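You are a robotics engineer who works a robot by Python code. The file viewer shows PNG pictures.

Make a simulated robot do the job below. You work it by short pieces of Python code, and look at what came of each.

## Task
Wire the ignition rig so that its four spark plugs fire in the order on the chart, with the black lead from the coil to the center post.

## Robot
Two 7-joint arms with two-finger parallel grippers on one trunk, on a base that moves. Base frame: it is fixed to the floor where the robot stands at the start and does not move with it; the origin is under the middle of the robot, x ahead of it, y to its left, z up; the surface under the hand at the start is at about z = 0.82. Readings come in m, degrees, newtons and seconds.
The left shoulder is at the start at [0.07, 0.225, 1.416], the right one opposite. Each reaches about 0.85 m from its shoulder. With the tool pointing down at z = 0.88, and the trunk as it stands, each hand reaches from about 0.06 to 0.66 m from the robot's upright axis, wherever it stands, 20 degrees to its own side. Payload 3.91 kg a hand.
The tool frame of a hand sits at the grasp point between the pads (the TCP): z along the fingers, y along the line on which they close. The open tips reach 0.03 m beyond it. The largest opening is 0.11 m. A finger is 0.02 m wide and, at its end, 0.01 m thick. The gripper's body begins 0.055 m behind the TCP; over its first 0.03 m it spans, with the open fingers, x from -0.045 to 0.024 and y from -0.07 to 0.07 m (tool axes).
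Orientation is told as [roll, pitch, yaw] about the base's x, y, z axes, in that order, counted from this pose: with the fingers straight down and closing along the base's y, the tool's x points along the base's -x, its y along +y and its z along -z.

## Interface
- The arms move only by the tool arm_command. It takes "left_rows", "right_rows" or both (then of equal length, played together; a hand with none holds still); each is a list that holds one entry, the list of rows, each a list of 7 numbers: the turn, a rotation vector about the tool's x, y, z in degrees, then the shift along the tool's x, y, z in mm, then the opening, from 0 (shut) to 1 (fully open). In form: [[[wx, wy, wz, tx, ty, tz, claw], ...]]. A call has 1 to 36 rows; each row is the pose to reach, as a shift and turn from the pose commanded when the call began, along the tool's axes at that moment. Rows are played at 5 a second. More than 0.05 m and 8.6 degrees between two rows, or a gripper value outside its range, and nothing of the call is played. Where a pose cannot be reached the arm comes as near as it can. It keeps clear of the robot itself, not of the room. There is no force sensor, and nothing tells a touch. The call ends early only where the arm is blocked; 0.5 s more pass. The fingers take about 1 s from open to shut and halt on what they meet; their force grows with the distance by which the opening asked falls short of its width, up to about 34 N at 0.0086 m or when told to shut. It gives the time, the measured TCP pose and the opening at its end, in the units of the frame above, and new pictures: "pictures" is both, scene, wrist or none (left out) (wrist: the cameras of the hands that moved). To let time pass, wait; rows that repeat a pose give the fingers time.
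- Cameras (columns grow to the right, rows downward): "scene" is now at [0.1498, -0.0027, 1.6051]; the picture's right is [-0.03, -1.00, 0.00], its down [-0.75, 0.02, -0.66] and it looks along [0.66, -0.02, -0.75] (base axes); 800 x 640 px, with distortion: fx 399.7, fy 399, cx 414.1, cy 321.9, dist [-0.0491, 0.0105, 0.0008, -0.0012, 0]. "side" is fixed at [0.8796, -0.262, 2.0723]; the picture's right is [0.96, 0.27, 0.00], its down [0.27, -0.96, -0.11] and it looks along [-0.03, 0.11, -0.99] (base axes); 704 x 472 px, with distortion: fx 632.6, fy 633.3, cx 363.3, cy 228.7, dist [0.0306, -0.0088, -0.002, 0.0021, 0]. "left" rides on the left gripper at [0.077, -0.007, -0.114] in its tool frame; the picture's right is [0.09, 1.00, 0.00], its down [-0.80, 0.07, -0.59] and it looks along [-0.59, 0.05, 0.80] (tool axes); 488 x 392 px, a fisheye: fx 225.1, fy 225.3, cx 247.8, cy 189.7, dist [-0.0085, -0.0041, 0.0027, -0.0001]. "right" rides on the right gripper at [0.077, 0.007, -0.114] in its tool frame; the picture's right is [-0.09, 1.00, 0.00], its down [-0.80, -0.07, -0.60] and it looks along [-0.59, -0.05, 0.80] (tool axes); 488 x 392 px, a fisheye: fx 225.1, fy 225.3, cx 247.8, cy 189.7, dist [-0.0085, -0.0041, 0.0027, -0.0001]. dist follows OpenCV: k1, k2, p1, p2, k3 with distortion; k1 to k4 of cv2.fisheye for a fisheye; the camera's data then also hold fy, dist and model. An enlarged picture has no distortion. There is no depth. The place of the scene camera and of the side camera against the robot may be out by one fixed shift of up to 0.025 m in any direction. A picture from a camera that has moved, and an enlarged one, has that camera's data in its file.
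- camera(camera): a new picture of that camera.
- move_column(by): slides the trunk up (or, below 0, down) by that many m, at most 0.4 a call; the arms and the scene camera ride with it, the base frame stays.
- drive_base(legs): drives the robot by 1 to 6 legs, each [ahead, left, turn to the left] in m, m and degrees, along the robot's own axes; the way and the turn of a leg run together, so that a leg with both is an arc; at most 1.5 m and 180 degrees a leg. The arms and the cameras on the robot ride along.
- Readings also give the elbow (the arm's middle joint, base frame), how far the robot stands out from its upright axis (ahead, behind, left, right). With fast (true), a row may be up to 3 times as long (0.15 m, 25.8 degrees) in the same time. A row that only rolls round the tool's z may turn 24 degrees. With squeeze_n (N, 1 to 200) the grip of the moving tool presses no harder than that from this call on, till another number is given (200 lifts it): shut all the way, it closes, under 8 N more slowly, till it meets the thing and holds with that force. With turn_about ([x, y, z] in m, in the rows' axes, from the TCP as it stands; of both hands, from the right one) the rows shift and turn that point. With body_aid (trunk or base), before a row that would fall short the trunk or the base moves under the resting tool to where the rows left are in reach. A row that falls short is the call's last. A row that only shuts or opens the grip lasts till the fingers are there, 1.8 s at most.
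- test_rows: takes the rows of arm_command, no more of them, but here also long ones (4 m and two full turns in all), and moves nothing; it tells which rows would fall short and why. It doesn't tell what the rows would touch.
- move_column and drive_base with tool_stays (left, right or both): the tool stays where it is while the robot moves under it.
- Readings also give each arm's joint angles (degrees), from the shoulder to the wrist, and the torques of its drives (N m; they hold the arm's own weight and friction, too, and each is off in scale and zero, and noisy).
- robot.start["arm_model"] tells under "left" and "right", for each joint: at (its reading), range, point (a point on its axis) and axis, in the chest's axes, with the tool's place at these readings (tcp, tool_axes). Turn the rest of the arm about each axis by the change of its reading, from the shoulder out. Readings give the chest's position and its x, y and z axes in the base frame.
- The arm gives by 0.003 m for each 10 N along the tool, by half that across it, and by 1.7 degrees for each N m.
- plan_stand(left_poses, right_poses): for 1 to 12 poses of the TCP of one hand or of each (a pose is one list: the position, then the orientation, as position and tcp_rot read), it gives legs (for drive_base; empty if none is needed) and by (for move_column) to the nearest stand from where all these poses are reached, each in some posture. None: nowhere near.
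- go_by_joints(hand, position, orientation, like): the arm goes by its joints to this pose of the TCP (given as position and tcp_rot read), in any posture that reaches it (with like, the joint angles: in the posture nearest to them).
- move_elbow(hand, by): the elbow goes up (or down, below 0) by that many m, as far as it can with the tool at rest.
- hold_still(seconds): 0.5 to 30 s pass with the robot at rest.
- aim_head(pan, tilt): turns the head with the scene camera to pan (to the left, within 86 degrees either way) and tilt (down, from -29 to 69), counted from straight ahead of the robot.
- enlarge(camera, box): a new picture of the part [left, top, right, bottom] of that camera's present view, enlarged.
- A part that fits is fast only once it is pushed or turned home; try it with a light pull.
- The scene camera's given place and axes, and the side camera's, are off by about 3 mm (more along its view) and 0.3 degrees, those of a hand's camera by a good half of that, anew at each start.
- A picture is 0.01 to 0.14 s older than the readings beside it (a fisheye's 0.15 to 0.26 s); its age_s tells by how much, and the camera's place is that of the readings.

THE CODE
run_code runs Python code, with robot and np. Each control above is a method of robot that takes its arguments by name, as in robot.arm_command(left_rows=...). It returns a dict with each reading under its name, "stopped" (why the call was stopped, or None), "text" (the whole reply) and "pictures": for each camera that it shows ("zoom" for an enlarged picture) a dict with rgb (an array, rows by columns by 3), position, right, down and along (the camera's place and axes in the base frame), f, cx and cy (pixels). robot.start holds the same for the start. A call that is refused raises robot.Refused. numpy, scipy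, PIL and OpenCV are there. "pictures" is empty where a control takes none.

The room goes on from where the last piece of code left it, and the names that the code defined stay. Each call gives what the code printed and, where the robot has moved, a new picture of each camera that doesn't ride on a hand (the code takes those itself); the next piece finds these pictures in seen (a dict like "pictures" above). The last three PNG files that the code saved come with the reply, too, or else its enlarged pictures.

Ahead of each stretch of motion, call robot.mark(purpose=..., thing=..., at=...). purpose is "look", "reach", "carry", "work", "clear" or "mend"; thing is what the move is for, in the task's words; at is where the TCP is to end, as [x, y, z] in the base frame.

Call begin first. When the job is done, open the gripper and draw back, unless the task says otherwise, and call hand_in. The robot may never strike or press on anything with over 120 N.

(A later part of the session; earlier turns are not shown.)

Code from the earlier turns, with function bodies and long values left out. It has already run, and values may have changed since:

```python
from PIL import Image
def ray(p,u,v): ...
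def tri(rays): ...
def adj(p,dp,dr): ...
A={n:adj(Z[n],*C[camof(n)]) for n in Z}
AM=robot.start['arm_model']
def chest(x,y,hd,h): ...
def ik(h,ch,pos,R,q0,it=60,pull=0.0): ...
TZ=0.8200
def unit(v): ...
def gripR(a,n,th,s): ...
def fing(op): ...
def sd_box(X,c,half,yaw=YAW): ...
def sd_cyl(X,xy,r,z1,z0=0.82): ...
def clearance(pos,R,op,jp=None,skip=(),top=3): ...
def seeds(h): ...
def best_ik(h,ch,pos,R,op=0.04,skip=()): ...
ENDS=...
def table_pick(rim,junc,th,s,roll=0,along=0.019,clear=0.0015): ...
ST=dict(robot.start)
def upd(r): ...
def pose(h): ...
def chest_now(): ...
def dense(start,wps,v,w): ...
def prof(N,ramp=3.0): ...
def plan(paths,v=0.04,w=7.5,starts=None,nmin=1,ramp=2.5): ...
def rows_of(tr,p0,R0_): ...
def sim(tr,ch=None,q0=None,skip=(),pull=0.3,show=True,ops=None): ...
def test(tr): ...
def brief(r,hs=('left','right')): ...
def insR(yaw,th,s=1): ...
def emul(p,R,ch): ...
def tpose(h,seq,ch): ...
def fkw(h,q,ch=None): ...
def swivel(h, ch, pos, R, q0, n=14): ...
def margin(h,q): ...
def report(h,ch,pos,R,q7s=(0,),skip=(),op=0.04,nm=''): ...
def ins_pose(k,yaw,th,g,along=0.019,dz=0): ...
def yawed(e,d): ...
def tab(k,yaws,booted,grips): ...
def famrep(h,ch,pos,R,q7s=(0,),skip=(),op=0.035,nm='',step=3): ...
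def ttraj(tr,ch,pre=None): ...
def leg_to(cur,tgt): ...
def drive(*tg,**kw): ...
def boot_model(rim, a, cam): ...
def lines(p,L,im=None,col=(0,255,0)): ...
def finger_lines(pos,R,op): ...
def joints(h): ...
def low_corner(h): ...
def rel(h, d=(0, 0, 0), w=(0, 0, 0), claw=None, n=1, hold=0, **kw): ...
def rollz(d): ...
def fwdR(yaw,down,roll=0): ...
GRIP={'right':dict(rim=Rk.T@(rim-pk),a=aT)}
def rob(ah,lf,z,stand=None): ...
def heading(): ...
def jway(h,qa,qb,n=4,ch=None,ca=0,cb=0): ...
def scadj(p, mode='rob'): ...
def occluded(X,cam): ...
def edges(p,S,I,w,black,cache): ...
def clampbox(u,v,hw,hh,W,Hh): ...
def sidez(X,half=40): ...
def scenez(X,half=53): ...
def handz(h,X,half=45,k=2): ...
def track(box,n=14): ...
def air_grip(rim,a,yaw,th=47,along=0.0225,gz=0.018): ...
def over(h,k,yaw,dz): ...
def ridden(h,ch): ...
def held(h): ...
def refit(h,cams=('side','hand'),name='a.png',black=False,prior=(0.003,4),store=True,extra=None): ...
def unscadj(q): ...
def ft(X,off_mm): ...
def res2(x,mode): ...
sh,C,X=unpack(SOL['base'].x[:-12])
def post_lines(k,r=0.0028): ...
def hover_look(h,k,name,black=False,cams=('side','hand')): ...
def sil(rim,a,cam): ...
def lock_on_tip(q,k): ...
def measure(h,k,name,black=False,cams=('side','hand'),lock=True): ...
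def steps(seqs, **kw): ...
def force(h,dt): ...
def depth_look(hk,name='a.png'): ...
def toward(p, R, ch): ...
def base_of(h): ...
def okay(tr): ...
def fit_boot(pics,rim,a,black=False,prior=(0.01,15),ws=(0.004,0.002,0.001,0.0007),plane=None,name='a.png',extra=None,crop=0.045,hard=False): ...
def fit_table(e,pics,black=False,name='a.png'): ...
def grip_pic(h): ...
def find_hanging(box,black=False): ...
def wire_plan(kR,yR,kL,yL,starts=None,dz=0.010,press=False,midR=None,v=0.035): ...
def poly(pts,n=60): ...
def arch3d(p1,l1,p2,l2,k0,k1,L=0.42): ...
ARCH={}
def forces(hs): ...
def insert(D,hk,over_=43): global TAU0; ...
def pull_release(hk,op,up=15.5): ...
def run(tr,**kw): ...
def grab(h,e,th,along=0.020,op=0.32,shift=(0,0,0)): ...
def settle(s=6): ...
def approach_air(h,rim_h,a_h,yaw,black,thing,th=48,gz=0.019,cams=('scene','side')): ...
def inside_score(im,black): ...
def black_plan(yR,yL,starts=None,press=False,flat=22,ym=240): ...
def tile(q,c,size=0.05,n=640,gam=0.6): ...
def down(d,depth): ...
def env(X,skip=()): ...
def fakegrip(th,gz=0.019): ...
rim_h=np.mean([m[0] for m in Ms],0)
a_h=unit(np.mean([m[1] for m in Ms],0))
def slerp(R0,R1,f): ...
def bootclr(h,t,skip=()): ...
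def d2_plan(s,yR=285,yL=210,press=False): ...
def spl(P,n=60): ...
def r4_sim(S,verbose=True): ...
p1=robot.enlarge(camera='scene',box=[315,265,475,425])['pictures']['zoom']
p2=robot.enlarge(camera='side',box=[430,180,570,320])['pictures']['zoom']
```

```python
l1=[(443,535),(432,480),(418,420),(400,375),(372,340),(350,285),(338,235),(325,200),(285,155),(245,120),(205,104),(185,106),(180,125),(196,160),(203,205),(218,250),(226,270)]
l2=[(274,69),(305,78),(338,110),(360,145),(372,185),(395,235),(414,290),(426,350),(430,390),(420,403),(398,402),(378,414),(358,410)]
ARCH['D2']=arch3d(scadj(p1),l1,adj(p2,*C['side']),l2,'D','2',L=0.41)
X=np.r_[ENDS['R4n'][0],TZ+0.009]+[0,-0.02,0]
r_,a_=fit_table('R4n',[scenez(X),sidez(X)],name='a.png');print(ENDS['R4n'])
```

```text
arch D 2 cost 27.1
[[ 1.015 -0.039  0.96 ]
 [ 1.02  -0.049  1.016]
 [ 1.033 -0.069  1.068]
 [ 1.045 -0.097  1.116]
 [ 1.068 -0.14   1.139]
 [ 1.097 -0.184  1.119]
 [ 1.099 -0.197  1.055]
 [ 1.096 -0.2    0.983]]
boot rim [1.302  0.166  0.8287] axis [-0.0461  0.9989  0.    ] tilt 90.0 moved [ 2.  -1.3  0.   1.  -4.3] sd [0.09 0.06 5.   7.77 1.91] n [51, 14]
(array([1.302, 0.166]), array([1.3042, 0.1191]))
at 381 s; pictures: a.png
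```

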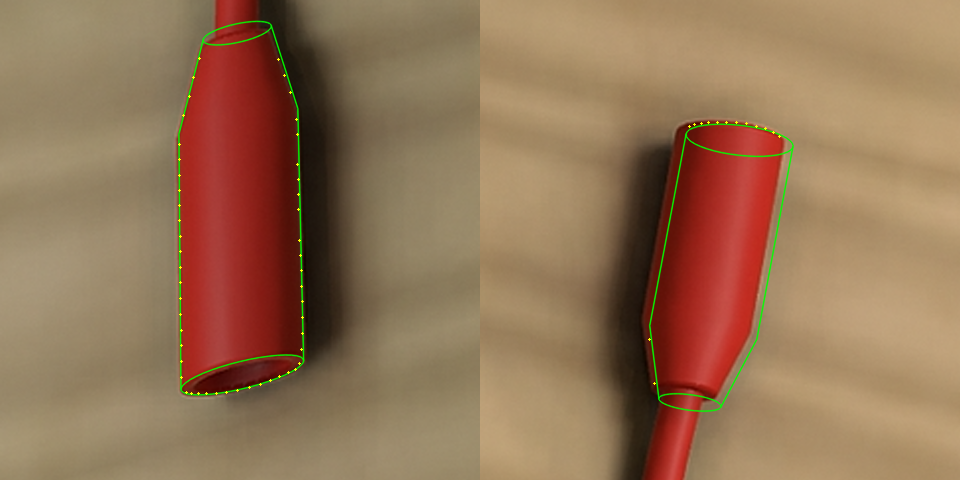

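```python
print(AM['right']['range'],AM['left']['range'])
Gs={h:dict(GRIP[h]) for h in GRIP}
def test_R(S,th,yw,rh,yawH,show=True):
    ch=chest(*S,0);hdS=S[2]
    pr,Rr=pose('right');park=rob(0.50,-0.10,1.22,S);Rp=insR(hdS+25,th)
    if ch is not None:
        c0=chest_now();pr,Rr,_=ridden('right',ch)
    pg,Rg,n=air_grip(rh,np.array([0,0,-1.]),yawH,th=th,along=0.0225,gz=0.019)
    GRIP['right']=dict(rim=Rg.T@(rh-pg),a=Rg.T@np.array([0,0,-1.]))
    pY,RY=over('right','Y',yw,0.01)
    wR=[(pr-Rr[:,2]*0.05+[0,0,0.01],Rr,0.25),(np.array([1.04,0.0,1.12]),slerp(Rr,Rg,0.6),0.4),(pg-n*0.12,Rg,0.42),(pg,Rg,0.4)]
    t=plan({'right':wR},starts={'right':(pr,Rr,0.24)});q=sim(t,ch=ch,skip=('D',),pull=0.05)
    wR=[(np.array([1.12,-0.03,1.17]),slerp(Rg,RY,0.5),0),(pY+[0.005,0.015,0.08],RY,0),(pY,RY,0),(pY-[0,0,.042],RY,0)]
    t4=plan({'right':wR},starts={'right':(pg,Rg,0)});q=sim(t4,ch=ch,q0=q,skip=('Y','1'),pull=0.05)
    GRIP.update(Gs)
S0=tuple(ST['robot x, y, heading'])
for th in(22,30,40):
    for yw in(255,263):
        print('==',th,yw);test_R(S0,th,yw,np.array([1.19,-0.17,1.165]),295)
```

```text
[[-66.0, 170.0], [-23.0, 147.0], [-147.0, 147.0], [2.0, 144.0], [-84.0, 84.0], [-115.0, 115.0], [-172.0, 172.0]] [[-66.0, 170.0], [-23.0, 147.0], [-147.0, 147.0], [2.0, 144.0], [-84.0, 84.0], [-115.0, 115.0], [-172.0, 172.0]]
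== 22 255
right 15 rows err 0.0 limit margin 26 q [ 54.   8. -71.  82.  -6. -41.  60.] elbow [0.82 0.22 1.25] [(('fing', 'archD2'), (0.011, 0)), (('fing', 'pC'), (0.018, 0)), (('fing', 'cap'), (0.021, 0)), (('fing', 'archCK'), (0.034, 5))]
right 13 rows err 0.0 limit margin 15 q [  48.    1. -125.   65.   54.  -72.   76.] elbow [0.86 0.24 1.21] [(('fing', 'pC'), (0.01, 11)), (('fing', 'cap'), (0.013, 12)), (('fing', 'archCK'), (0.015, 9)), (('fing', 'pD'), (0.022, 11))]
== 22 263
right 15 rows err 0.0 limit margin 26 q [ 54.   8. -71.  82.  -6. -41.  60.] elbow [0.82 0.22 1.25] [(('fing', 'archD2'), (0.011, 0)), (('fing', 'pC'), (0.018, 0)), (('fing', 'cap'), (0.021, 0)), (('fing', 'archCK'), (0.034, 5))]
right 13 rows err 0.0 limit margin 14 q [  44.    7. -119.   69.   57.  -59.   66.] elbow [0.83 0.26 1.19] [(('fing', 'pC'), (0.007, 11)), (('fing', 'archCK'), (0.013, 9)), (('fing', 'cap'), (0.013, 12)), (('fing', 'pD'), (0.023, 11))]
== 30 255
right 15 rows err 0.0 limit margin 26 q [ 57.   6. -67.  80. -22. -45.  68.] elbow [0.83 0.21 1.26] [(('fing', 'archD2'), (0.011, 0)), (('fing', 'pC'), (0.018, 0)), (('fing', 'cap'), (0.021, 0)), (('fing', 'archCK'), (0.033, 5))]
right 13 rows err 0.0 limit margin 27 q [  55.    6. -120.   76.   21.  -75.  102.] elbow [0.83 0.22 1.24] [(('fing', 'pC'), (0.009, 11)), (('fing', 'cap'), (0.012, 12)), (('fing', 'archCK'), (0.014, 9)), (('fing', 'pD'), (0.022, 11))]
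== 30 263
right 15 rows err 0.0 limit margin 26 q [ 57.   6. -67.  80. -22. -45.  68.] elbow [0.83 0.21 1.26] [(('fing', 'archD2'), (0.011, 0)), (('fing', 'pC'), (0.018, 0)), (('fing', 'cap'), (0.021, 0)), (('fing', 'archCK'), (0.033, 5))]
right 13 rows err 0.0 limit margin 25 q [  56.   10. -122.   79.   27.  -68.   94.] elbow [0.81 0.22 1.24] [(('fing', 'pC'), (0.007, 11)), (('fing', 'cap'), (0.012, 12)), (('fing', 'archCK'), (0.013, 9)), (('fing', 'pD'), (0.023, 11))]
== 40 255
right 15 rows err 0.0 limit margin 23 q [ 62.   0. -61.  72. -42. -47.  78.] elbow [0.85 0.19 1.28] [(('fing', 'archD2'), (0.011, 0)), (('fing', 'pC'), (0.018, 0)), (('fing', 'cap'), (0.021, 0)), (('fing', 'archCK'), (0.033, 5))]
right 13 rows err 0.0 limit margin 24 q [  56.   10. -107.   80.  -12.  -72.  121.] elbow [0.81 0.22 1.24] [(('fing', 'pC'), (0.009, 10)), (('fing', 'cap'), (0.012, 12)), (('fing', 'archCK'), (0.014, 9)), (('fing', 'archD2'), (0.022, 9))]
== 40 263
right 15 rows err 0.0 limit margin 23 q [ 62.   0. -61.  72. -42. -47.  78.] elbow [0.85 0.19 1.28] [(('fing', 'archD2'), (0.011, 0)), (('fing', 'pC'), (0.018, 0)), (('fing', 'cap'), (0.021, 0)), (('fing', 'archCK'), (0.033, 5))]
right 13 rows err 0.0 limit margin 24 q [  58.   13. -111.   83.   -5.  -66.  113.] elbow [0.79 0.22 1.25] [(('fing', 'pC'), (0.006, 11)), (('fing', 'cap'), (0.012, 12)), (('fing', 'archCK'), (0.013, 9)), (('fing', 'pD'), (0.022, 12))]
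at 381 s; pictures: none, as the robot has not moved
```

```python
def qpath(h,t,ch=None,q0=None,every=2):
    ch=ch or chest_now();q=np.array(q0 if q0 is not None else ST[h+'_joint angles'],float)
    for i,(p,R,c) in enumerate(t):
        q,e,jp=ik(h,ch,p,R,q,it=25,pull=0.05)
        if i%every==0 or i==len(t)-1: print(i,np.round(p,3),np.round(q),np.round(jp[3],2),round(e,3))
    return q
hd=heading();pl,Rl=pose('left');pr,Rr=pose('right')
for thp in (20,14):
    pk,Rk,gk=table_pick(*ENDS['R4n'],thp,1,along=0.020,clear=0.0)
    wL=[(pl-Rl[:,2]*0.055,Rl,0.3),(np.array([1.235,-0.10,1.045]),slerp(Rl,Rk,0.25),0.34),(np.array([1.30,0.04,0.98]),slerp(Rl,Rk,0.7),0.36),(pk+[0,-0.008,0.05],Rk,0.36)]
    t1=plan({'left':wL});sim(t1,skip=('2',),pull=0.05);qpath('left',t1['left']+[(pk,Rk,0.3)]);okay({'left':t1['left']+[(pk,Rk,0.3)]})
```

```text
left 17 rows err 0.0 limit margin 3 q [ 40.  51. -74.  91. -79. -15. 138.] elbow [1.52 0.2  1.26] [(('fing', 'archD2'), (0.013, 1)), (('body', 'archD2'), (0.019, 0)), (('body', 'p1'), (0.032, 0)), (('fing', 'p1'), (0.033, 3))]
0 [ 1.11  -0.192  0.976] [ 44.  24. -47.  53. -44.  -9.  33.] [1.4  0.15 1.22] 0.0
2 [ 1.147 -0.17   1.014] [ 40.  33. -42.  69. -49. -12.  40.] [1.45 0.17 1.23] 0.0
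4 [ 1.205 -0.13   1.039] [ 35.  43. -37.  84. -59. -17.  57.] [1.49 0.19 1.24] 0.0
6 [ 1.243 -0.088  1.044] [ 34.  49. -37.  92. -69. -21.  76.] [1.52 0.2  1.25] 0.0
8 [ 1.273 -0.041  1.028] [ 34.  53. -41.  97. -76. -22.  93.] [1.53 0.21 1.27] 0.0
10 [1.295 0.013 0.997] [ 35.  56. -48.  99. -79. -21. 108.] [1.54 0.22 1.27] 0.0
12 [1.301 0.064 0.963] [ 37.  56. -58.  99. -81. -20. 123.] [1.54 0.21 1.27] 0.0
14 [1.303 0.111 0.921] [ 38.  52. -68.  94. -81. -18. 134.] [1.53 0.2  1.26] 0.0
16 [1.303 0.13  0.902] [ 40.  51. -74.  91. -79. -15. 138.] [1.52 0.2  1.26] 0.0
17 [1.303 0.138 0.852] [ 38.  47. -78.  83. -72. -16. 133.] [1.5  0.2  1.24] 0.0
every row is in reach
left 16 rows err 0.0 limit margin 5 q [ 32.  53. -65.  96. -78. -24. 138.] elbow [1.53 0.22 1.25] [(('fing', 'archD2'), (0.013, 1)), (('body', 'archD2'), (0.02, 0)), (('body', 'p1'), (0.032, 0)), (('fing', 'p1'), (0.035, 3))]
0 [ 1.111 -0.192  0.976] [ 44.  24. -47.  53. -44.  -9.  33.] [1.4  0.15 1.22] 0.0
2 [ 1.149 -0.169  1.015] [ 40.  34. -42.  70. -50. -12.  40.] [1.45 0.17 1.23] 0.0
4 [ 1.209 -0.126  1.04 ] [ 34.  44. -37.  85. -59. -18.  58.] [1.5  0.2  1.24] 0.0
6 [ 1.248 -0.081  1.043] [ 32.  50. -36.  94. -68. -22.  78.] [1.52 0.21 1.25] 0.0
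8 [ 1.28  -0.027  1.021] [ 30.  55. -39. 100. -74. -24.  95.] [1.54 0.23 1.27] 0.0
10 [1.299 0.031 0.986] [ 29.  57. -45. 103. -77. -25. 112.] [1.55 0.23 1.27] 0.0
12 [1.302 0.086 0.946] [ 30.  56. -54. 102. -79. -26. 127.] [1.54 0.23 1.26] 0.0
14 [1.303 0.127 0.907] [ 31.  53. -62.  97. -79. -25. 136.] [1.53 0.22 1.25] 0.0
16 [1.303 0.14  0.852] [ 29.  49. -68.  89. -70. -25. 131.] [1.52 0.23 1.23] 0.0
every row is in reach
at 381 s; pictures: scene, side
```

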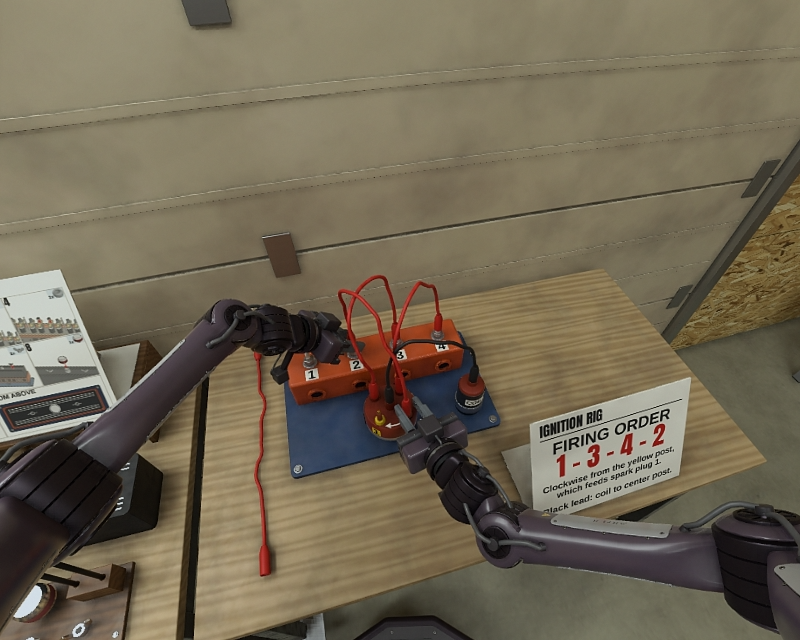

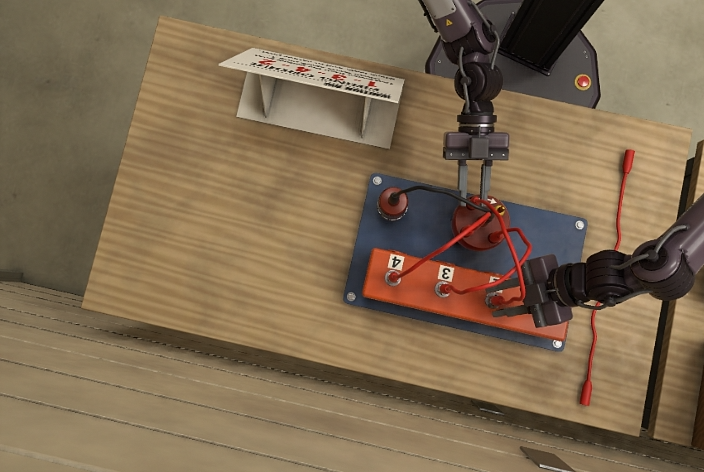

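```python
THP=18
pk,Rk,gk=table_pick(*ENDS['R4n'],THP,1,along=0.020,clear=0.0)
wL=[(pl-Rl[:,2]*0.055+[0.004,0,-0.003],Rl,0.3),(np.array([1.235,-0.10,1.045]),slerp(Rl,Rk,0.25),0.34),(np.array([1.30,0.04,0.98]),slerp(Rl,Rk,0.7),0.36),(pk+[0,-0.006,0.045],Rk,0.36)]
Rp=insR(295,32);park=np.array([1.115,-0.005,1.195])
wR=[(pr-Rr[:,2]*0.045+[0,0,0.008],Rr,0.24),(np.array([1.02,0.04,1.06]),slerp(Rr,Rp,0.4),0.32),(np.array([1.07,0.025,1.15]),slerp(Rr,Rp,0.8),0.42),(park,Rp,0.45)]
tr=plan({'left':wL,'right':wR},v=0.035);sim(tr,skip=('2','D'),pull=0.05)
print(np.round([np.r_[a[0]-pl,b[0]-pr,a[2],b[2]] for a,b in zip(tr['left'],tr['right'])][:7],3))
# the lift that follows
qq=sim(tr,skip=('2','D'),pull=0.05,show=False)
pup=np.array([1.33,-0.19,1.54]);Rup=fwdR(hd,10,58)
def liftL(pk,Rk):
    return [(pk+[0,-0.004,0.05],Rk,0),(np.array([1.32,0.05,1.05]),slerp(Rk,Rup,0.36),0),(np.array([1.335,-0.07,1.28]),slerp(Rk,Rup,0.72),0),(pup,Rup,0)]
t2=plan({'left':liftL(pk,Rk)},starts={'left':(pk,Rk,0)},v=0.03);sim(t2,q0=qq,pull=0.05);qpath('left',t2['left'],q0=qq['left'],every=3)
print(Rup@np.array([0.95,0,0.31]))
```

```text
left 17 rows err 0.0 limit margin 3 q [ 37.  51. -71.  92. -78. -18. 137.] elbow [1.52 0.21 1.26] [(('fing', 'archD2'), (0.014, 0)), (('body', 'archD2'), (0.019, 0)), (('fing', 'p1'), (0.028, 3)), (('body', 'p1'), (0.031, 0))]
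right 17 rows err 0.0 limit margin 20 q [ 40.  25. -60. 118. -29. -60.  71.] elbow [0.74 0.29 1.21] [(('fing', 'archD2'), (0.014, 0)), (('fing', 'cap'), (0.017, 0)), (('fing', 'pC'), (0.017, 0)), (('fing', 'pY'), (0.045, 2))]
between arms 0.138 14
[[ 0.004  0.002  0.005 -0.001  0.004  0.001  0.3    0.24 ]
 [ 0.017  0.008  0.019 -0.005  0.016  0.005  0.3    0.24 ]
 [ 0.04   0.021  0.038 -0.01   0.035  0.015  0.301  0.24 ]
 [ 0.066  0.038  0.053 -0.01   0.046  0.033  0.312  0.253]
 [ 0.091  0.057  0.065 -0.006  0.051  0.055  0.322  0.272]
 [ 0.115  0.079  0.073 -0.001  0.055  0.076  0.333  0.288]
 [ 0.133  0.1    0.075  0.006  0.057  0.098  0.341  0.304]]
left 29 rows err 0.0 limit margin 2 q [109.  73. -75. 107. -50. -27.  54.] elbow [1.58 0.22 1.45] [(('body', 'table'), (0.081, 0)), (('body', 'plate'), (0.102, 0)), (('body', 'bench2'), (0.104, 0)), (('wrist', 'bench2'), (0.13, 2))]
0 [1.303 0.139 0.858] [ 35.  48. -74.  86. -73. -19. 133.] [1.51 0.21 1.24] 0.0
3 [1.305 0.126 0.932] [ 44.  55. -76. 100. -79. -18. 142.] [1.53 0.2  1.28] 0.0
6 [1.314 0.082 1.002] [ 61.  60. -87. 115. -81. -28. 144.] [1.55 0.18 1.33] 0.0
9 [1.321 0.041 1.067] [ 72.  64. -93. 126. -82. -41. 140.] [1.56 0.19 1.37] 0.0
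12 [ 1.328 -0.001  1.145] [ 83.  71. -94. 133. -79. -48. 128.] [1.58 0.21 1.4 ] 0.0
15 [ 1.334 -0.042  1.224] [ 91.  77. -90. 135. -75. -46. 113.] [1.59 0.23 1.42] 0.0
18 [ 1.335 -0.082  1.304] [ 98.  79. -85. 132. -71. -41.  99.] [1.6  0.24 1.43] 0.0
21 [ 1.335 -0.12   1.384] [103.  79. -81. 126. -65. -37.  83.] [1.6  0.25 1.43] 0.0
24 [ 1.333 -0.157  1.465] [106.  77. -78. 117. -57. -32.  68.] [1.59 0.24 1.44] 0.0
27 [ 1.33  -0.188  1.535] [109.  73. -75. 108. -50. -27.  55.] [1.59 0.22 1.45] 0.0
28 [ 1.33 -0.19  1.54] [109.  73. -75. 107. -50. -27.  54.] [1.58 0.22 1.45] 0.0
[ 0.7509 -0.3642 -0.5496]
at 381 s; pictures: none, as the robot has not moved
```

```python
if okay(tr):
    robot.mark(purpose='reach',thing='last red lead, near boot',at=tr['left'][-1][0].tolist())
    run(tr)
    X=np.r_[ENDS['R4n'][0],TZ+0.009]+[0,-0.02,0]
    r_,a_=fit_table('R4n',[handz('left',X,42,1)],name='a.png');print(ENDS['R4n'])
```

```text
every row is in reach
t 386.2 stopped: None
  left [1.3019, 0.1322, 0.8968] [-0.4, 18.2, -87.5] op 0.0395 q [41.2, 52.5, -77.0, 93.9, -75.7, -15.7, 138.9] elb [1.5233, 0.1992, 1.2704]
  right [1.1146, -0.0046, 1.1943] [-0.2, -58.1, -65.3] op 0.0494 q [43.3, 26.5, -63.3, 118.8, -29.0, -60.1, 75.4] elb [0.733, 0.2868, 1.2177]
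  err left [-1.3 -0.5  0.2] mm [ 0.18  0.39 -0.02]
  err right [-0.4  0.4 -0.7] mm [-0.14  0.05 -0.47]
boot rim [1.301  0.1668 0.8287] axis [-0.0569  0.9984  0.    ] tilt 90.0 moved [-1.   0.8  0.  -0.2  0.6] sd [0.1  0.08 5.   7.68 2.26] n [54]
(array([1.301 , 0.1668]), array([1.3036, 0.1199]))
at 386 s; pictures: scene, side, a.png
```

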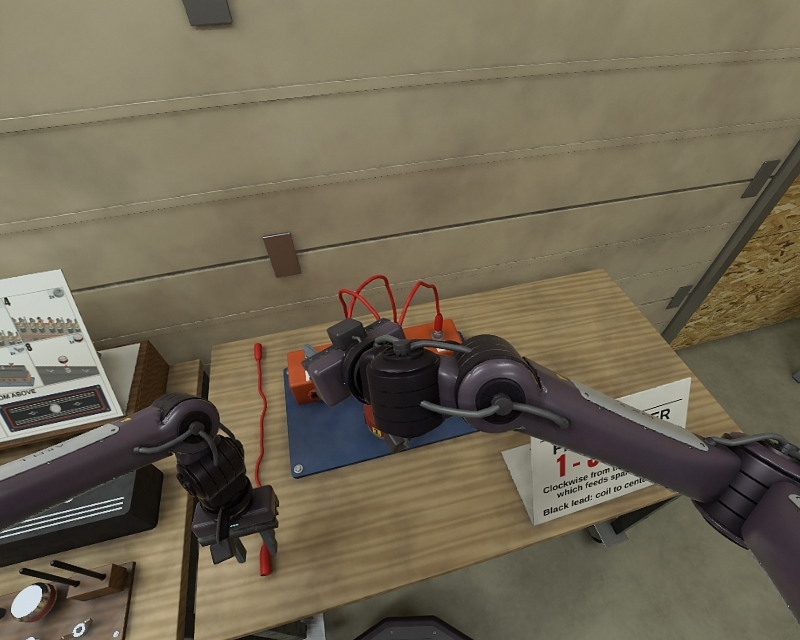

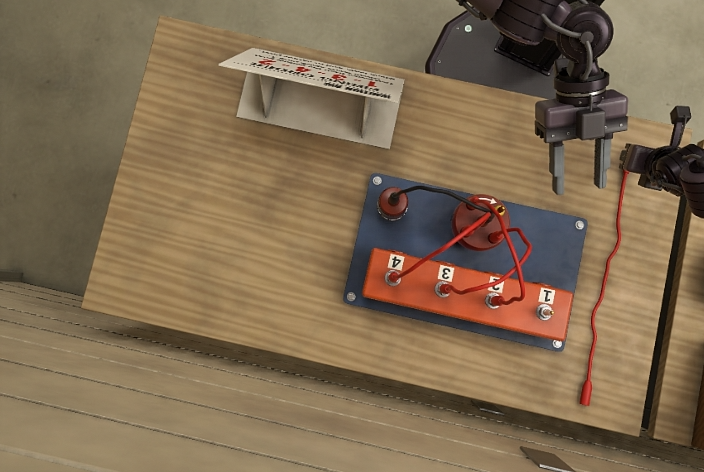

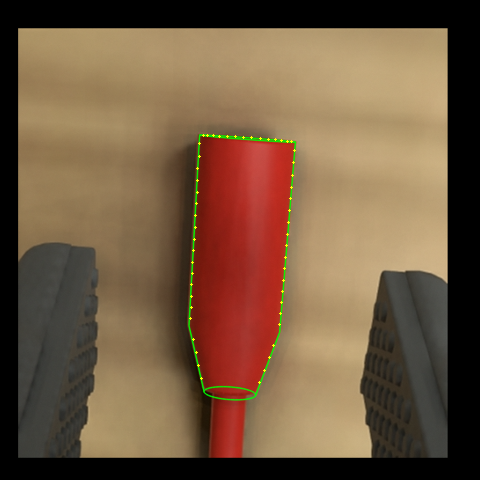

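```python
grab('left','R4n',THP,along=0.020,op=0.32)
refit('left',cams=('hand','scene'),store=False,name='a.png')
```

```text
t 387.7 stopped: None
  left [1.3024, 0.1403, 0.8519] [0.0, 17.8, -86.5] op 0.0357 q [38.9, 49.2, -80.7, 86.9, -68.7, -16.9, 135.3] elb [1.5115, 0.2, 1.2516]
  err left [-0.1  0.8  0.3] mm [-0.2  -0.01  0.24]
lowest fingertip 0.8202791651681047
t 388.9 stopped None
  left moved [-0.5 -0.3  0.1] asked [ 0.   0.  -0.1] turn [-0.   0.1  0. ] op 0.0155 tau [8.29, 5.04, 4.25, 3.37, -0.19, 0.15, -0.07] dF [-1.3 -0.7 -0.3]
lowest fingertip 0.820349712106114
{'rim': array([0.0184, 0.    , 0.0304]), 'a': array([0.9521, 0.    , 0.3057])}
boot rim [1.3001 0.1658 0.8305] axis [-0.0705  0.9959  0.0559] tilt 86.8 moved [-0.1 -1.   1.7 -3.2 -0.4] sd [0.11 0.1  0.5  1.02 0.27] n [32, 36]
left in tool {'rim': array([ 0.0181, -0.0001,  0.0284]), 'a': array([ 0.9677, -0.0091,  0.252 ])} theta 14.6
at 389 s; pictures: scene, side, a.png
```

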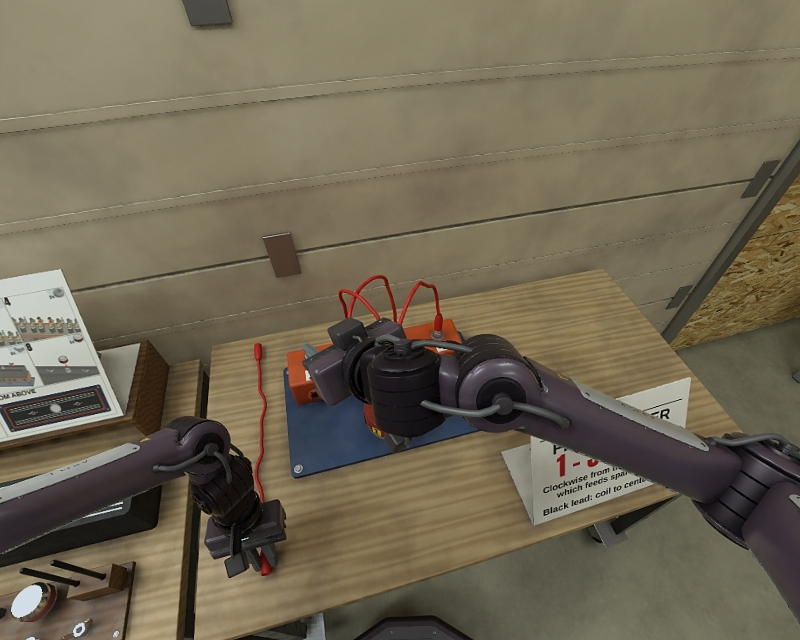

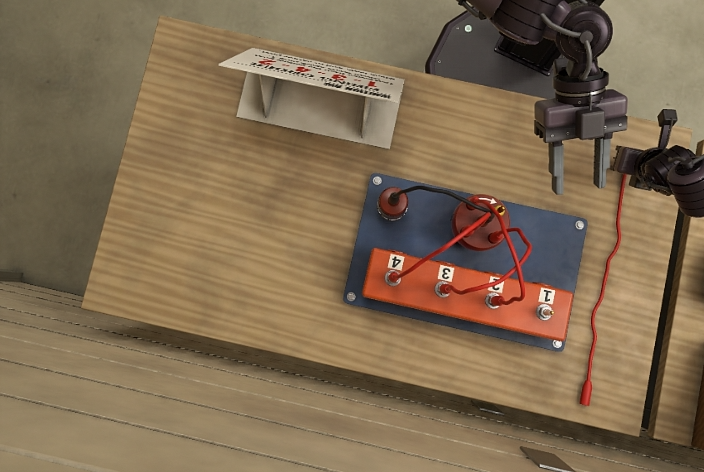

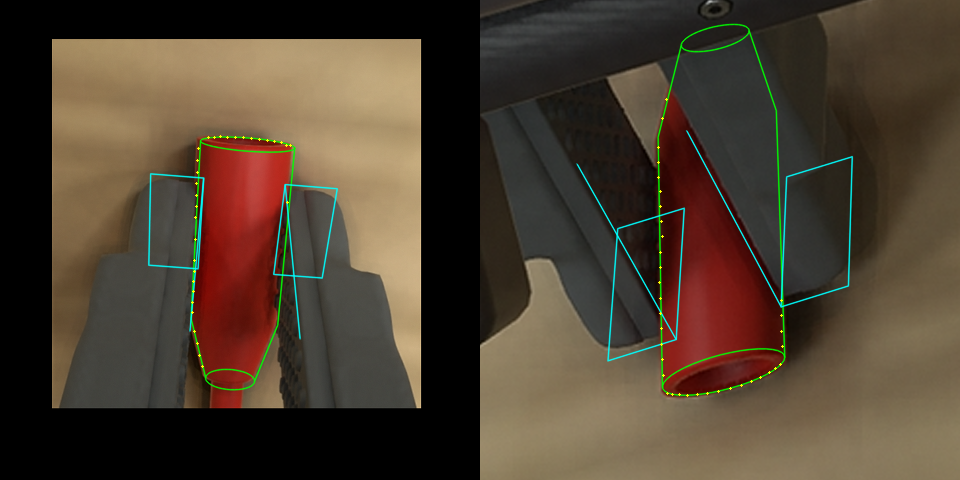

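```python
pk,Rk=pose('left')
wL=[(pk+[0.002,-0.004,0.05],Rk,0),(np.array([1.345,0.04,1.05]),slerp(Rk,Rup,0.33),0),(np.array([1.385,-0.08,1.26]),slerp(Rk,Rup,0.62),0),(np.array([1.37,-0.155,1.43]),slerp(Rk,Rup,0.85),0),(pup,Rup,0)]
tr=plan({'left':wL},v=0.03);sim(tr,pull=0.05);qpath('left',tr['left'],every=3);okay(tr)
print(np.round([-t[1]@GRIP['left']['a'] for t in tr['left']][::3],2))
g0=grip_pic('left')
```

```text
left 29 rows err 0.0 limit margin 4 q [106.  72. -72. 107. -50. -27.  54.] elbow [1.58 0.22 1.45] [(('body', 'table'), (0.081, 0)), (('body', 'bench2'), (0.103, 2)), (('body', 'plate'), (0.103, 0)), (('fing', 'bench2'), (0.12, 7))]
0 [1.302 0.14  0.858] [ 40.  49. -81.  87. -70. -16. 136.] [1.51 0.2  1.25] 0.0
3 [1.308 0.127 0.932] [ 48.  56. -81. 101. -77. -15. 144.] [1.54 0.19 1.29] 0.0
6 [1.33  0.077 1.002] [ 60.  62. -86. 113. -80. -25. 142.] [1.56 0.19 1.34] 0.0
9 [1.35  0.027 1.072] [ 71.  69. -89. 123. -80. -36. 133.] [1.58 0.21 1.37] 0.0
12 [ 1.369 -0.018  1.147] [ 80.  76. -87. 127. -78. -38. 120.] [1.59 0.23 1.4 ] 0.0
15 [ 1.383 -0.061  1.224] [ 89.  80. -83. 126. -77. -35. 108.] [1.6  0.25 1.41] 0.0
18 [ 1.384 -0.101  1.304] [ 96.  80. -80. 123. -75. -33.  96.] [1.6  0.25 1.42] 0.0
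21 [ 1.376 -0.137  1.385] [101.  80. -77. 119. -67. -32.  81.] [1.6  0.25 1.43] 0.0
24 [ 1.361 -0.168  1.467] [104.  78. -74. 113. -58. -30.  65.] [1.6  0.24 1.44] 0.0
27 [ 1.332 -0.189  1.535] [106.  73. -72. 108. -51. -28.  54.] [1.59 0.22 1.45] 0.0
28 [ 1.33 -0.19  1.54] [106.  72. -72. 107. -50. -27.  54.] [1.58 0.22 1.45] 0.0
every row is in reach
[[ 0.06 -1.   -0.  ]
 [ 0.03 -1.    0.05]
 [-0.18 -0.94  0.31]
 [-0.4  -0.75  0.53]
 [-0.52 -0.58  0.63]
 [-0.6  -0.43  0.68]
 [-0.67 -0.26  0.7 ]
 [-0.73 -0.04  0.69]
 [-0.76  0.18  0.63]
 [-0.75  0.35  0.56]]
at 389 s; pictures: scene, side, 540_zoom.png
```

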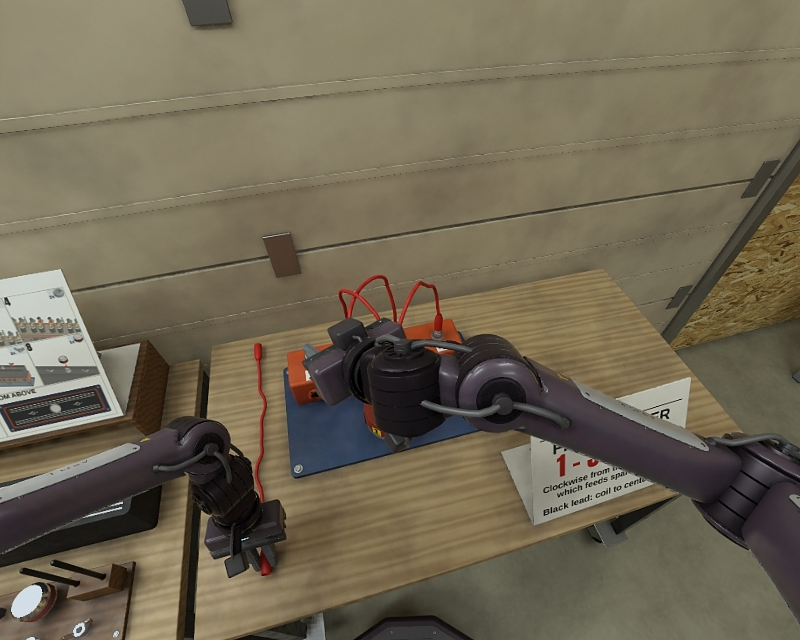

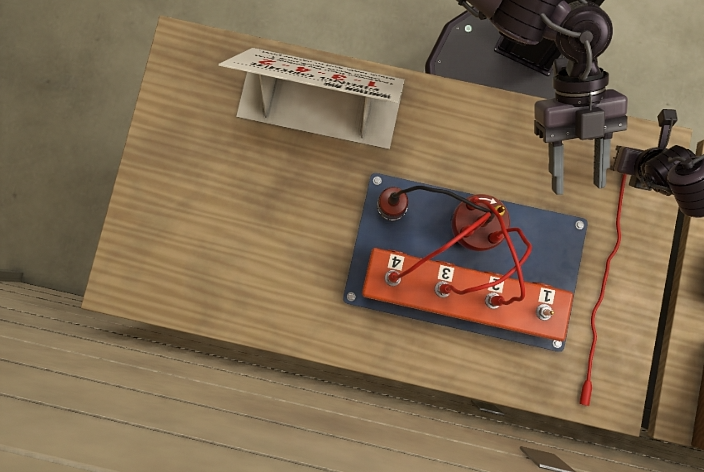

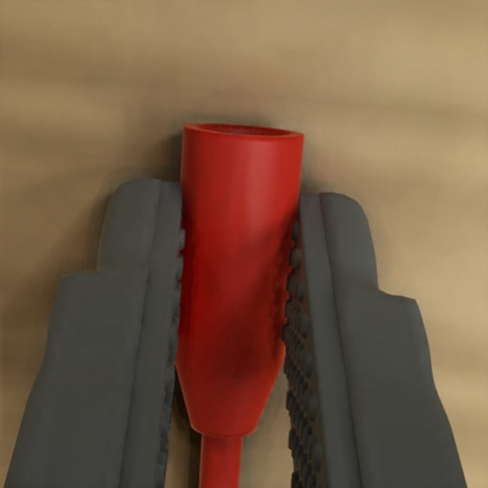

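```python
robot.mark(purpose='carry',thing='last red lead (yellow post to plug 1)',at=pup.tolist())
run(tr);print(ST['left_opening'])
if ST['left_opening']>0.012: settle(8)
Image.fromarray(np.hstack([g0,grip_pic('left')])).save('a.png')
```

```text
t 395.8 stopped: None
  left [1.3263, -0.191, 1.5373] [78.3, -31.5, 175.3] op 0.0155 q [98.0, 72.1, -62.5, 108.0, -52.0, -28.8, 52.2] elb [1.5814, 0.2184, 1.4397]
  err left [-3.7 -1.  -2.7] mm [-0.04  0.05 -0.13]
0.0155
at 404 s; pictures: scene, side, a.png
```

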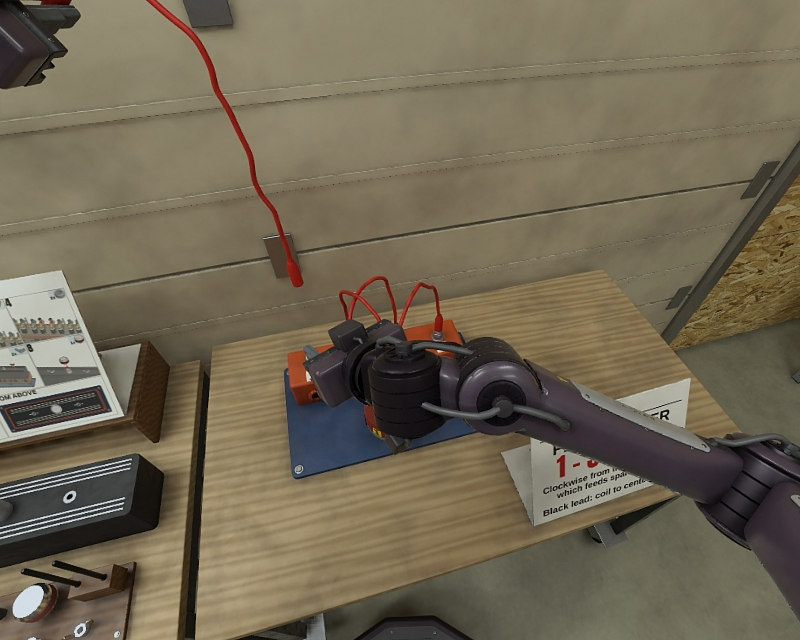

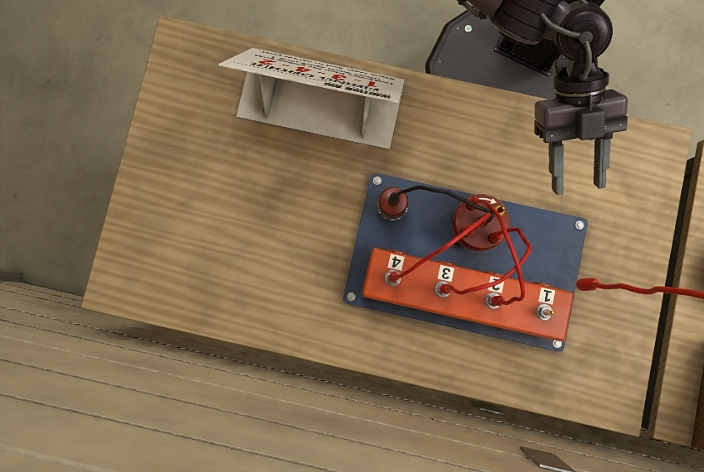

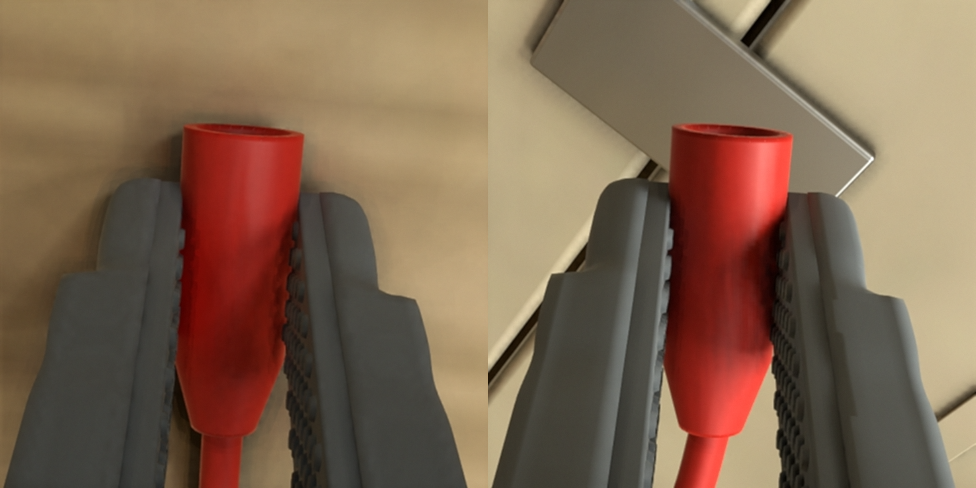

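```python
ps,u,v=find_hanging([275,250,315,300]);X,e=tri([ray(ps,u,v),ray(A['side'],587,284)]);print(X,e)
for i in range(2):
    pics=[scenez(X),sidez(X),handz('right',X,36,1)]
    rim_h,a_h=fit_boot(pics,X+[0,0,-0.02] if i==0 else rim_h,[0,0,-1] if i==0 else a_h,prior=(0.012,15),ws=(0.008,0.006,0.004,0.002,0.001,0.0007),name='a.png')
```

```text
[ 1.1624 -0.1588  1.1967] [0.001440298298538813, 0.0014402982985391474]
boot rim [ 1.1626 -0.16    1.1746] axis [-0.0448 -0.0246 -0.9987] tilt 2.9 moved [ 0.3 -1.2 -2.1 -2.   2.2] sd [0.07 0.14 0.09 0.24 0.35] n [41, 39, 54]
boot rim [ 1.1627 -0.1607  1.1741] axis [-0.0468 -0.0247 -0.9986] tilt 3.0 moved [ 0.1 -0.6 -0.5 -0.1  0. ] sd [0.07 0.15 0.09 0.24 0.35] n [40, 40, 51]
at 412 s; pictures: a.png
```

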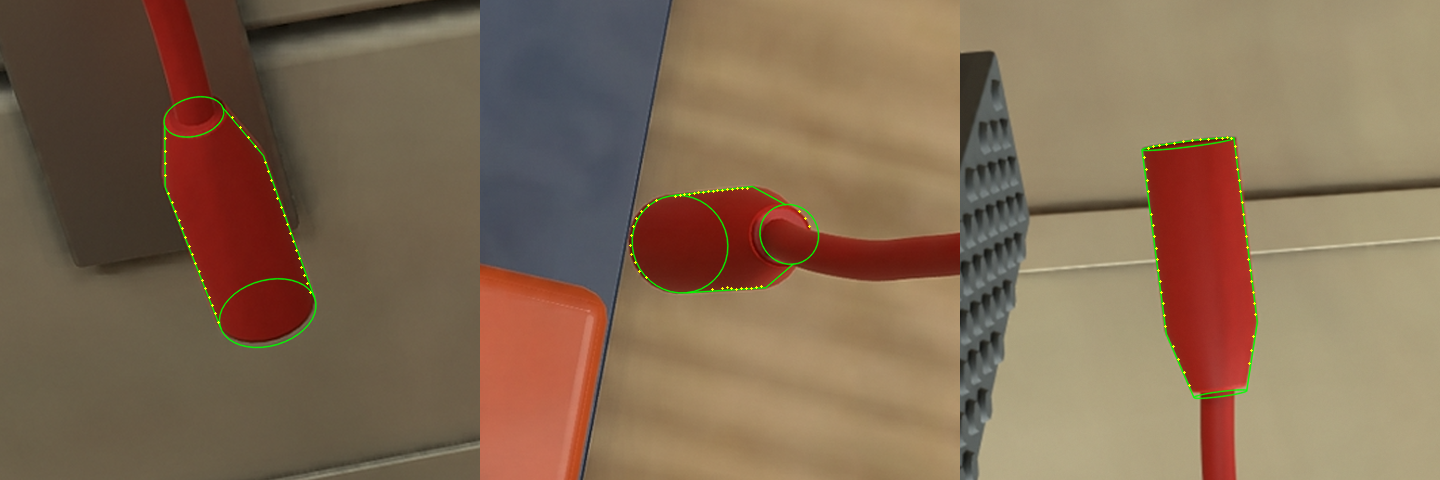

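```python
yawA=290;THA=32
rim_h,a_h=approach_air('right',rim_h,a_h,yawA,False,'last red lead, free boot',th=THA,gz=0.019)
Ms=[]
for i in range(3):
    c=rim_h-a_h*0.02;Ms.append(fit_boot([sidez(c),handz('right',c,42,1)],rim_h,a_h,prior=(0.004,4),ws=(0.006,0.004,0.002,0.001,0.0007)))
```

```text
boot rim [ 1.1628 -0.1606  1.174 ] axis [-0.045  -0.0231 -0.9987] tilt 2.9 moved [ 0.1  0.  -0.1  0.1 -0.1] sd [0.07 0.14 0.09 0.24 0.35] n [40, 40, 53]
right 5 rows err 0.0 limit margin 28 q [ 52.  14. -65.  97. -25. -59.  71.] elbow [0.79 0.23 1.24] [(('fing', 'archA3'), (0.056, 3)), (('fing', 'archD2'), (0.062, 3)), (('body', 'archD2'), (0.098, 4)), (('fing', 'archB4'), (0.107, 1))]
every row is in reach
t 420.9 stopped: None
  right [1.1424, -0.0974, 1.205] [-5.5, -58.2, -65.0] op 0.0464 q [51.1, 13.7, -64.1, 98.4, -24.8, -59.1, 69.9] elb [0.7879, 0.2389, 1.2388]
  err right [ 0.8  0.4 -1.1] mm [0.03 0.03 0.32]
boot rim [ 1.1642 -0.1586  1.1747] axis [-0.0451 -0.0024 -0.999 ] tilt 2.6 moved [ 1.5  2.   0.8 -0.4 -1.1] sd [0.11 0.15 0.09 0.33 0.4 ] n [37, 54]
boot rim [ 1.1647 -0.1599  1.1743] axis [-0.0416 -0.013  -0.9991] tilt 2.5 moved [ 0.5 -1.3 -0.4  0.4  0.5] sd [0.1  0.15 0.09 0.32 0.4 ] n [34, 54]
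boot rim [ 1.1647 -0.1599  1.1743] axis [-0.041  -0.0145 -0.9991] tilt 2.5 moved [-0.  -0.  -0.   0.1  0.1] sd [0.1  0.15 0.08 0.32 0.39] n [33, 54]
boot rim [ 1.1648 -0.16    1.1742] axis [-0.04   -0.0158 -0.9991] tilt 2.5 moved [ 0.  -0.  -0.1  0.1  0.1] sd [0.1  0.15 0.08 0.32 0.4 ] n [33, 54]
boot rim [ 1.1648 -0.16    1.1742] axis [-0.0397 -0.0177 -0.9991] tilt 2.5 moved [ 0.1 -0.1 -0.1  0.2  0.2] sd [0.1  0.15 0.08 0.32 0.39] n [33, 54]
at 435 s; pictures: scene, side, b.png, a.png
```

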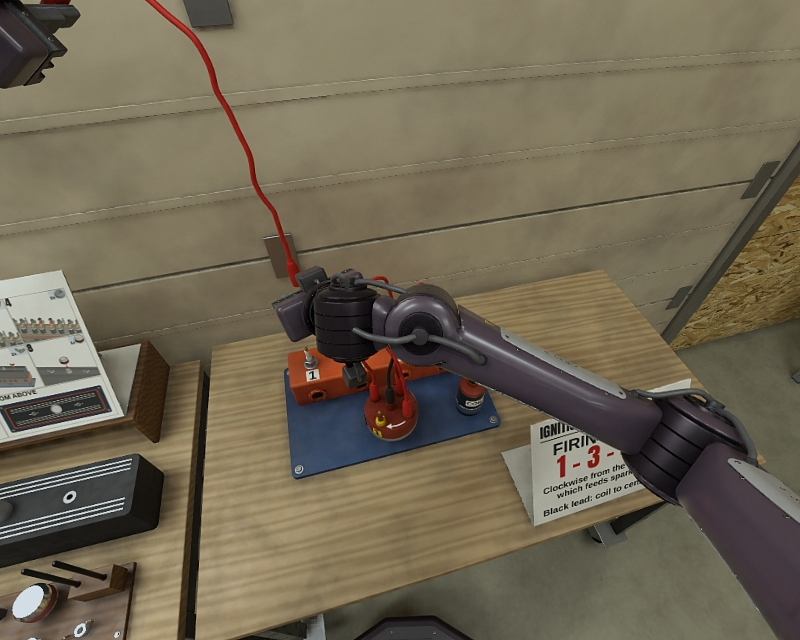

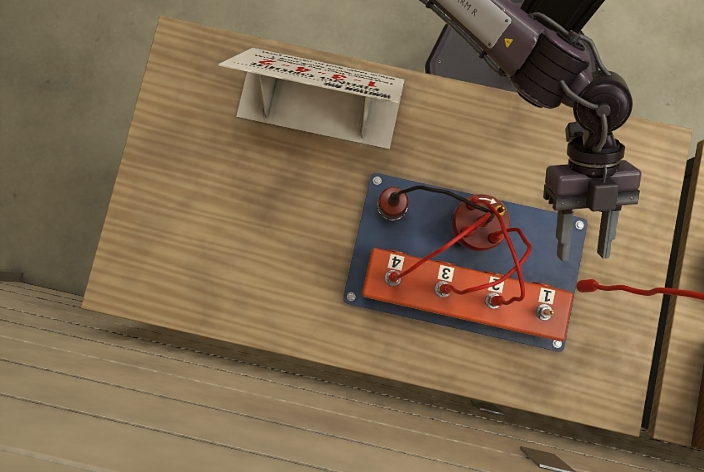

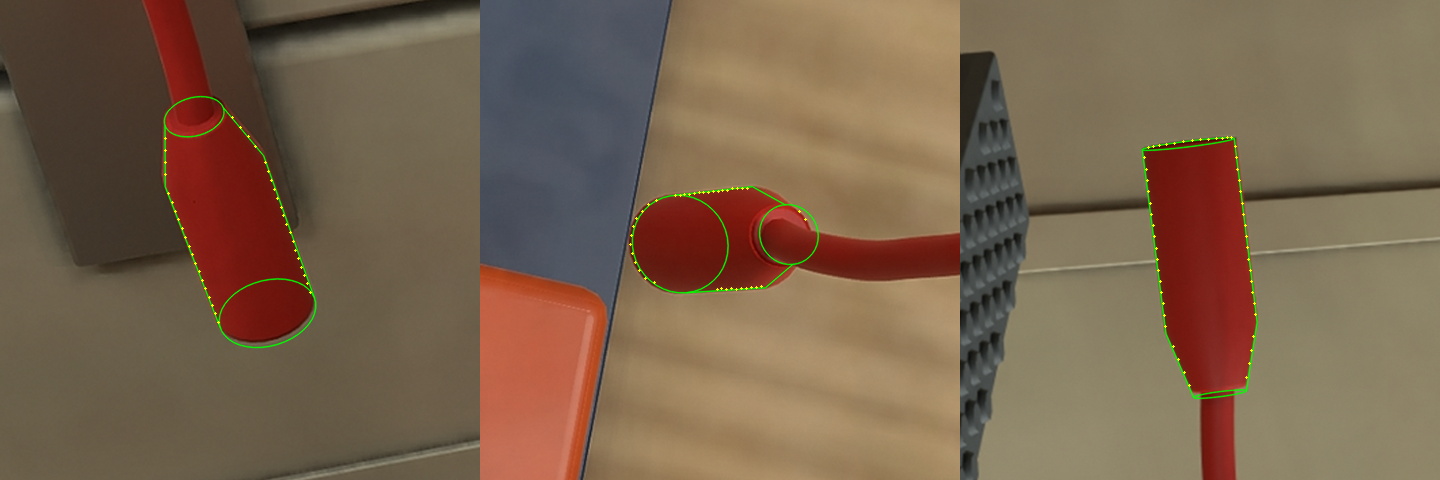

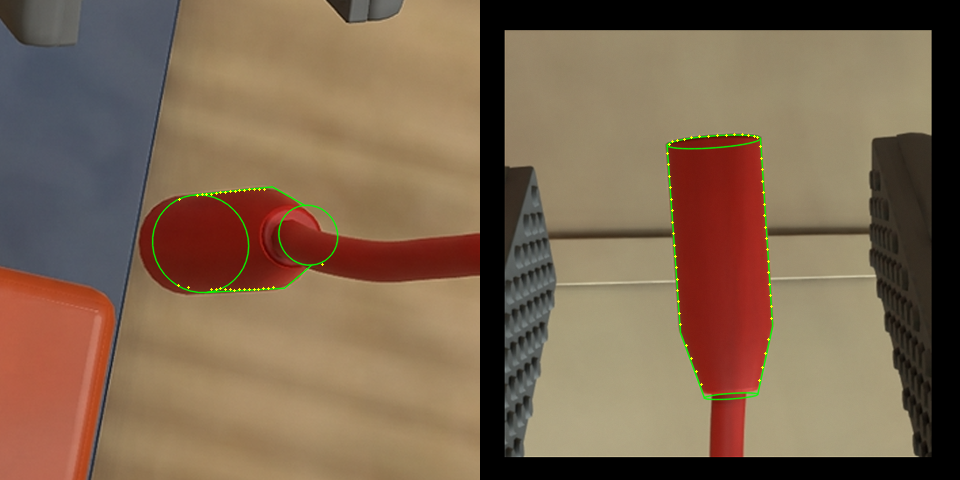

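```python
rim_h=np.mean([m[0] for m in Ms],0)+[-0.0007,0,0];a_h=unit(np.mean([m[1] for m in Ms],0))
pg,Rg,n=air_grip(rim_h,a_h,yawA,th=THA,along=0.0225,gz=0.019)
tr=plan({'right':[(pg,Rg,0.36)]},v=0.02,w=4)
if okay(tr):
    robot.mark(purpose='reach',thing='last red lead, free boot',at=pg.tolist());run(tr)
    c=rim_h-a_h*0.02;r2,a2=fit_boot([sidez(c),handz('right',c,48,1)],rim_h,a_h,prior=(0.004,4),ws=(0.006,0.004,0.002,0.001,0.0007),extra=finger_lines(*pose('right'),ST['right_opening']),name='c.png')
    p,R=pose('right');err=R.T@(r2-p)-Rg.T@(rim_h-pg);print(R.T@(r2-p),R.T@a2,'want',Rg.T@(rim_h-pg))
    if np.abs(err).max()<0.004:
        d=R@(err*[0.8,0.5,0.8])*1000;print(d)
        steps({'right':[(*d,0.30),(*d,0.0),(*d,0.0)]})
        GRIP['right']=dict(rim=Rg.T@(rim_h-pg),a=Rg.T@a_h)
        refit('right');refit('right',name='b.png')
```

```text
every row is in reach
t 441.3 stopped: None
  right [1.1624, -0.1451, 1.2052] [-4.9, -57.8, -65.6] op 0.0393 q [55.8, 6.6, -63.8, 85.4, -25.2, -54.6, 69.0] elb [0.8207, 0.2109, 1.2532]
  err right [ 2.6 -0.8 -1.6] mm [0.12 0.18 0.24]
boot rim [ 1.1644 -0.1592  1.1727] axis [-0.0389  0.0327 -0.9987] tilt 2.9 moved [ 0.4  0.8 -1.5 -0.8 -2.7] sd [0.14 0.2  0.09 0.44 0.5 ] n [29, 44]
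[ 0.0202 -0.0015  0.0291] [0.8695 0.0203 0.4935] want [0.0191 0.     0.0309]
[-1.3038  1.3583  0.0589]
t 445.1 stopped None
  right moved [-0.5  0.5  1.2] asked [-1.3  1.4  0.1] turn [0. 0. 0.] op 0.016 tau [15.64, -4.19, 7.99, 5.84, 1.5, 0.35, 0.19] dF [ 1.5 -2.9 -0.7]
boot rim [ 1.1659 -0.1587  1.1741] axis [-0.0649  0.0298 -0.9974] tilt 4.1 moved [-0.1  1.4  0.3 -2.  -2. ] sd [0.13 0.22 0.09 0.4  0.51] n [17, 44]
right in tool {'rim': array([0.0196, 0.0004, 0.0296]), 'a': array([ 0.8728, -0.0051,  0.4881])} theta 29.2
boot rim [ 1.1659 -0.1587  1.1741] axis [-0.0641  0.0309 -0.9975] tilt 4.1 moved [ 0.   0.  -0.   0.  -0.1] sd [0.13 0.22 0.09 0.4  0.5 ] n [19, 43]
right in tool {'rim': array([0.0196, 0.0004, 0.0296]), 'a': array([ 0.8731, -0.004 ,  0.4874])} theta 29.2
at 447 s; pictures: scene, side, c.png, a.png, b.png
```

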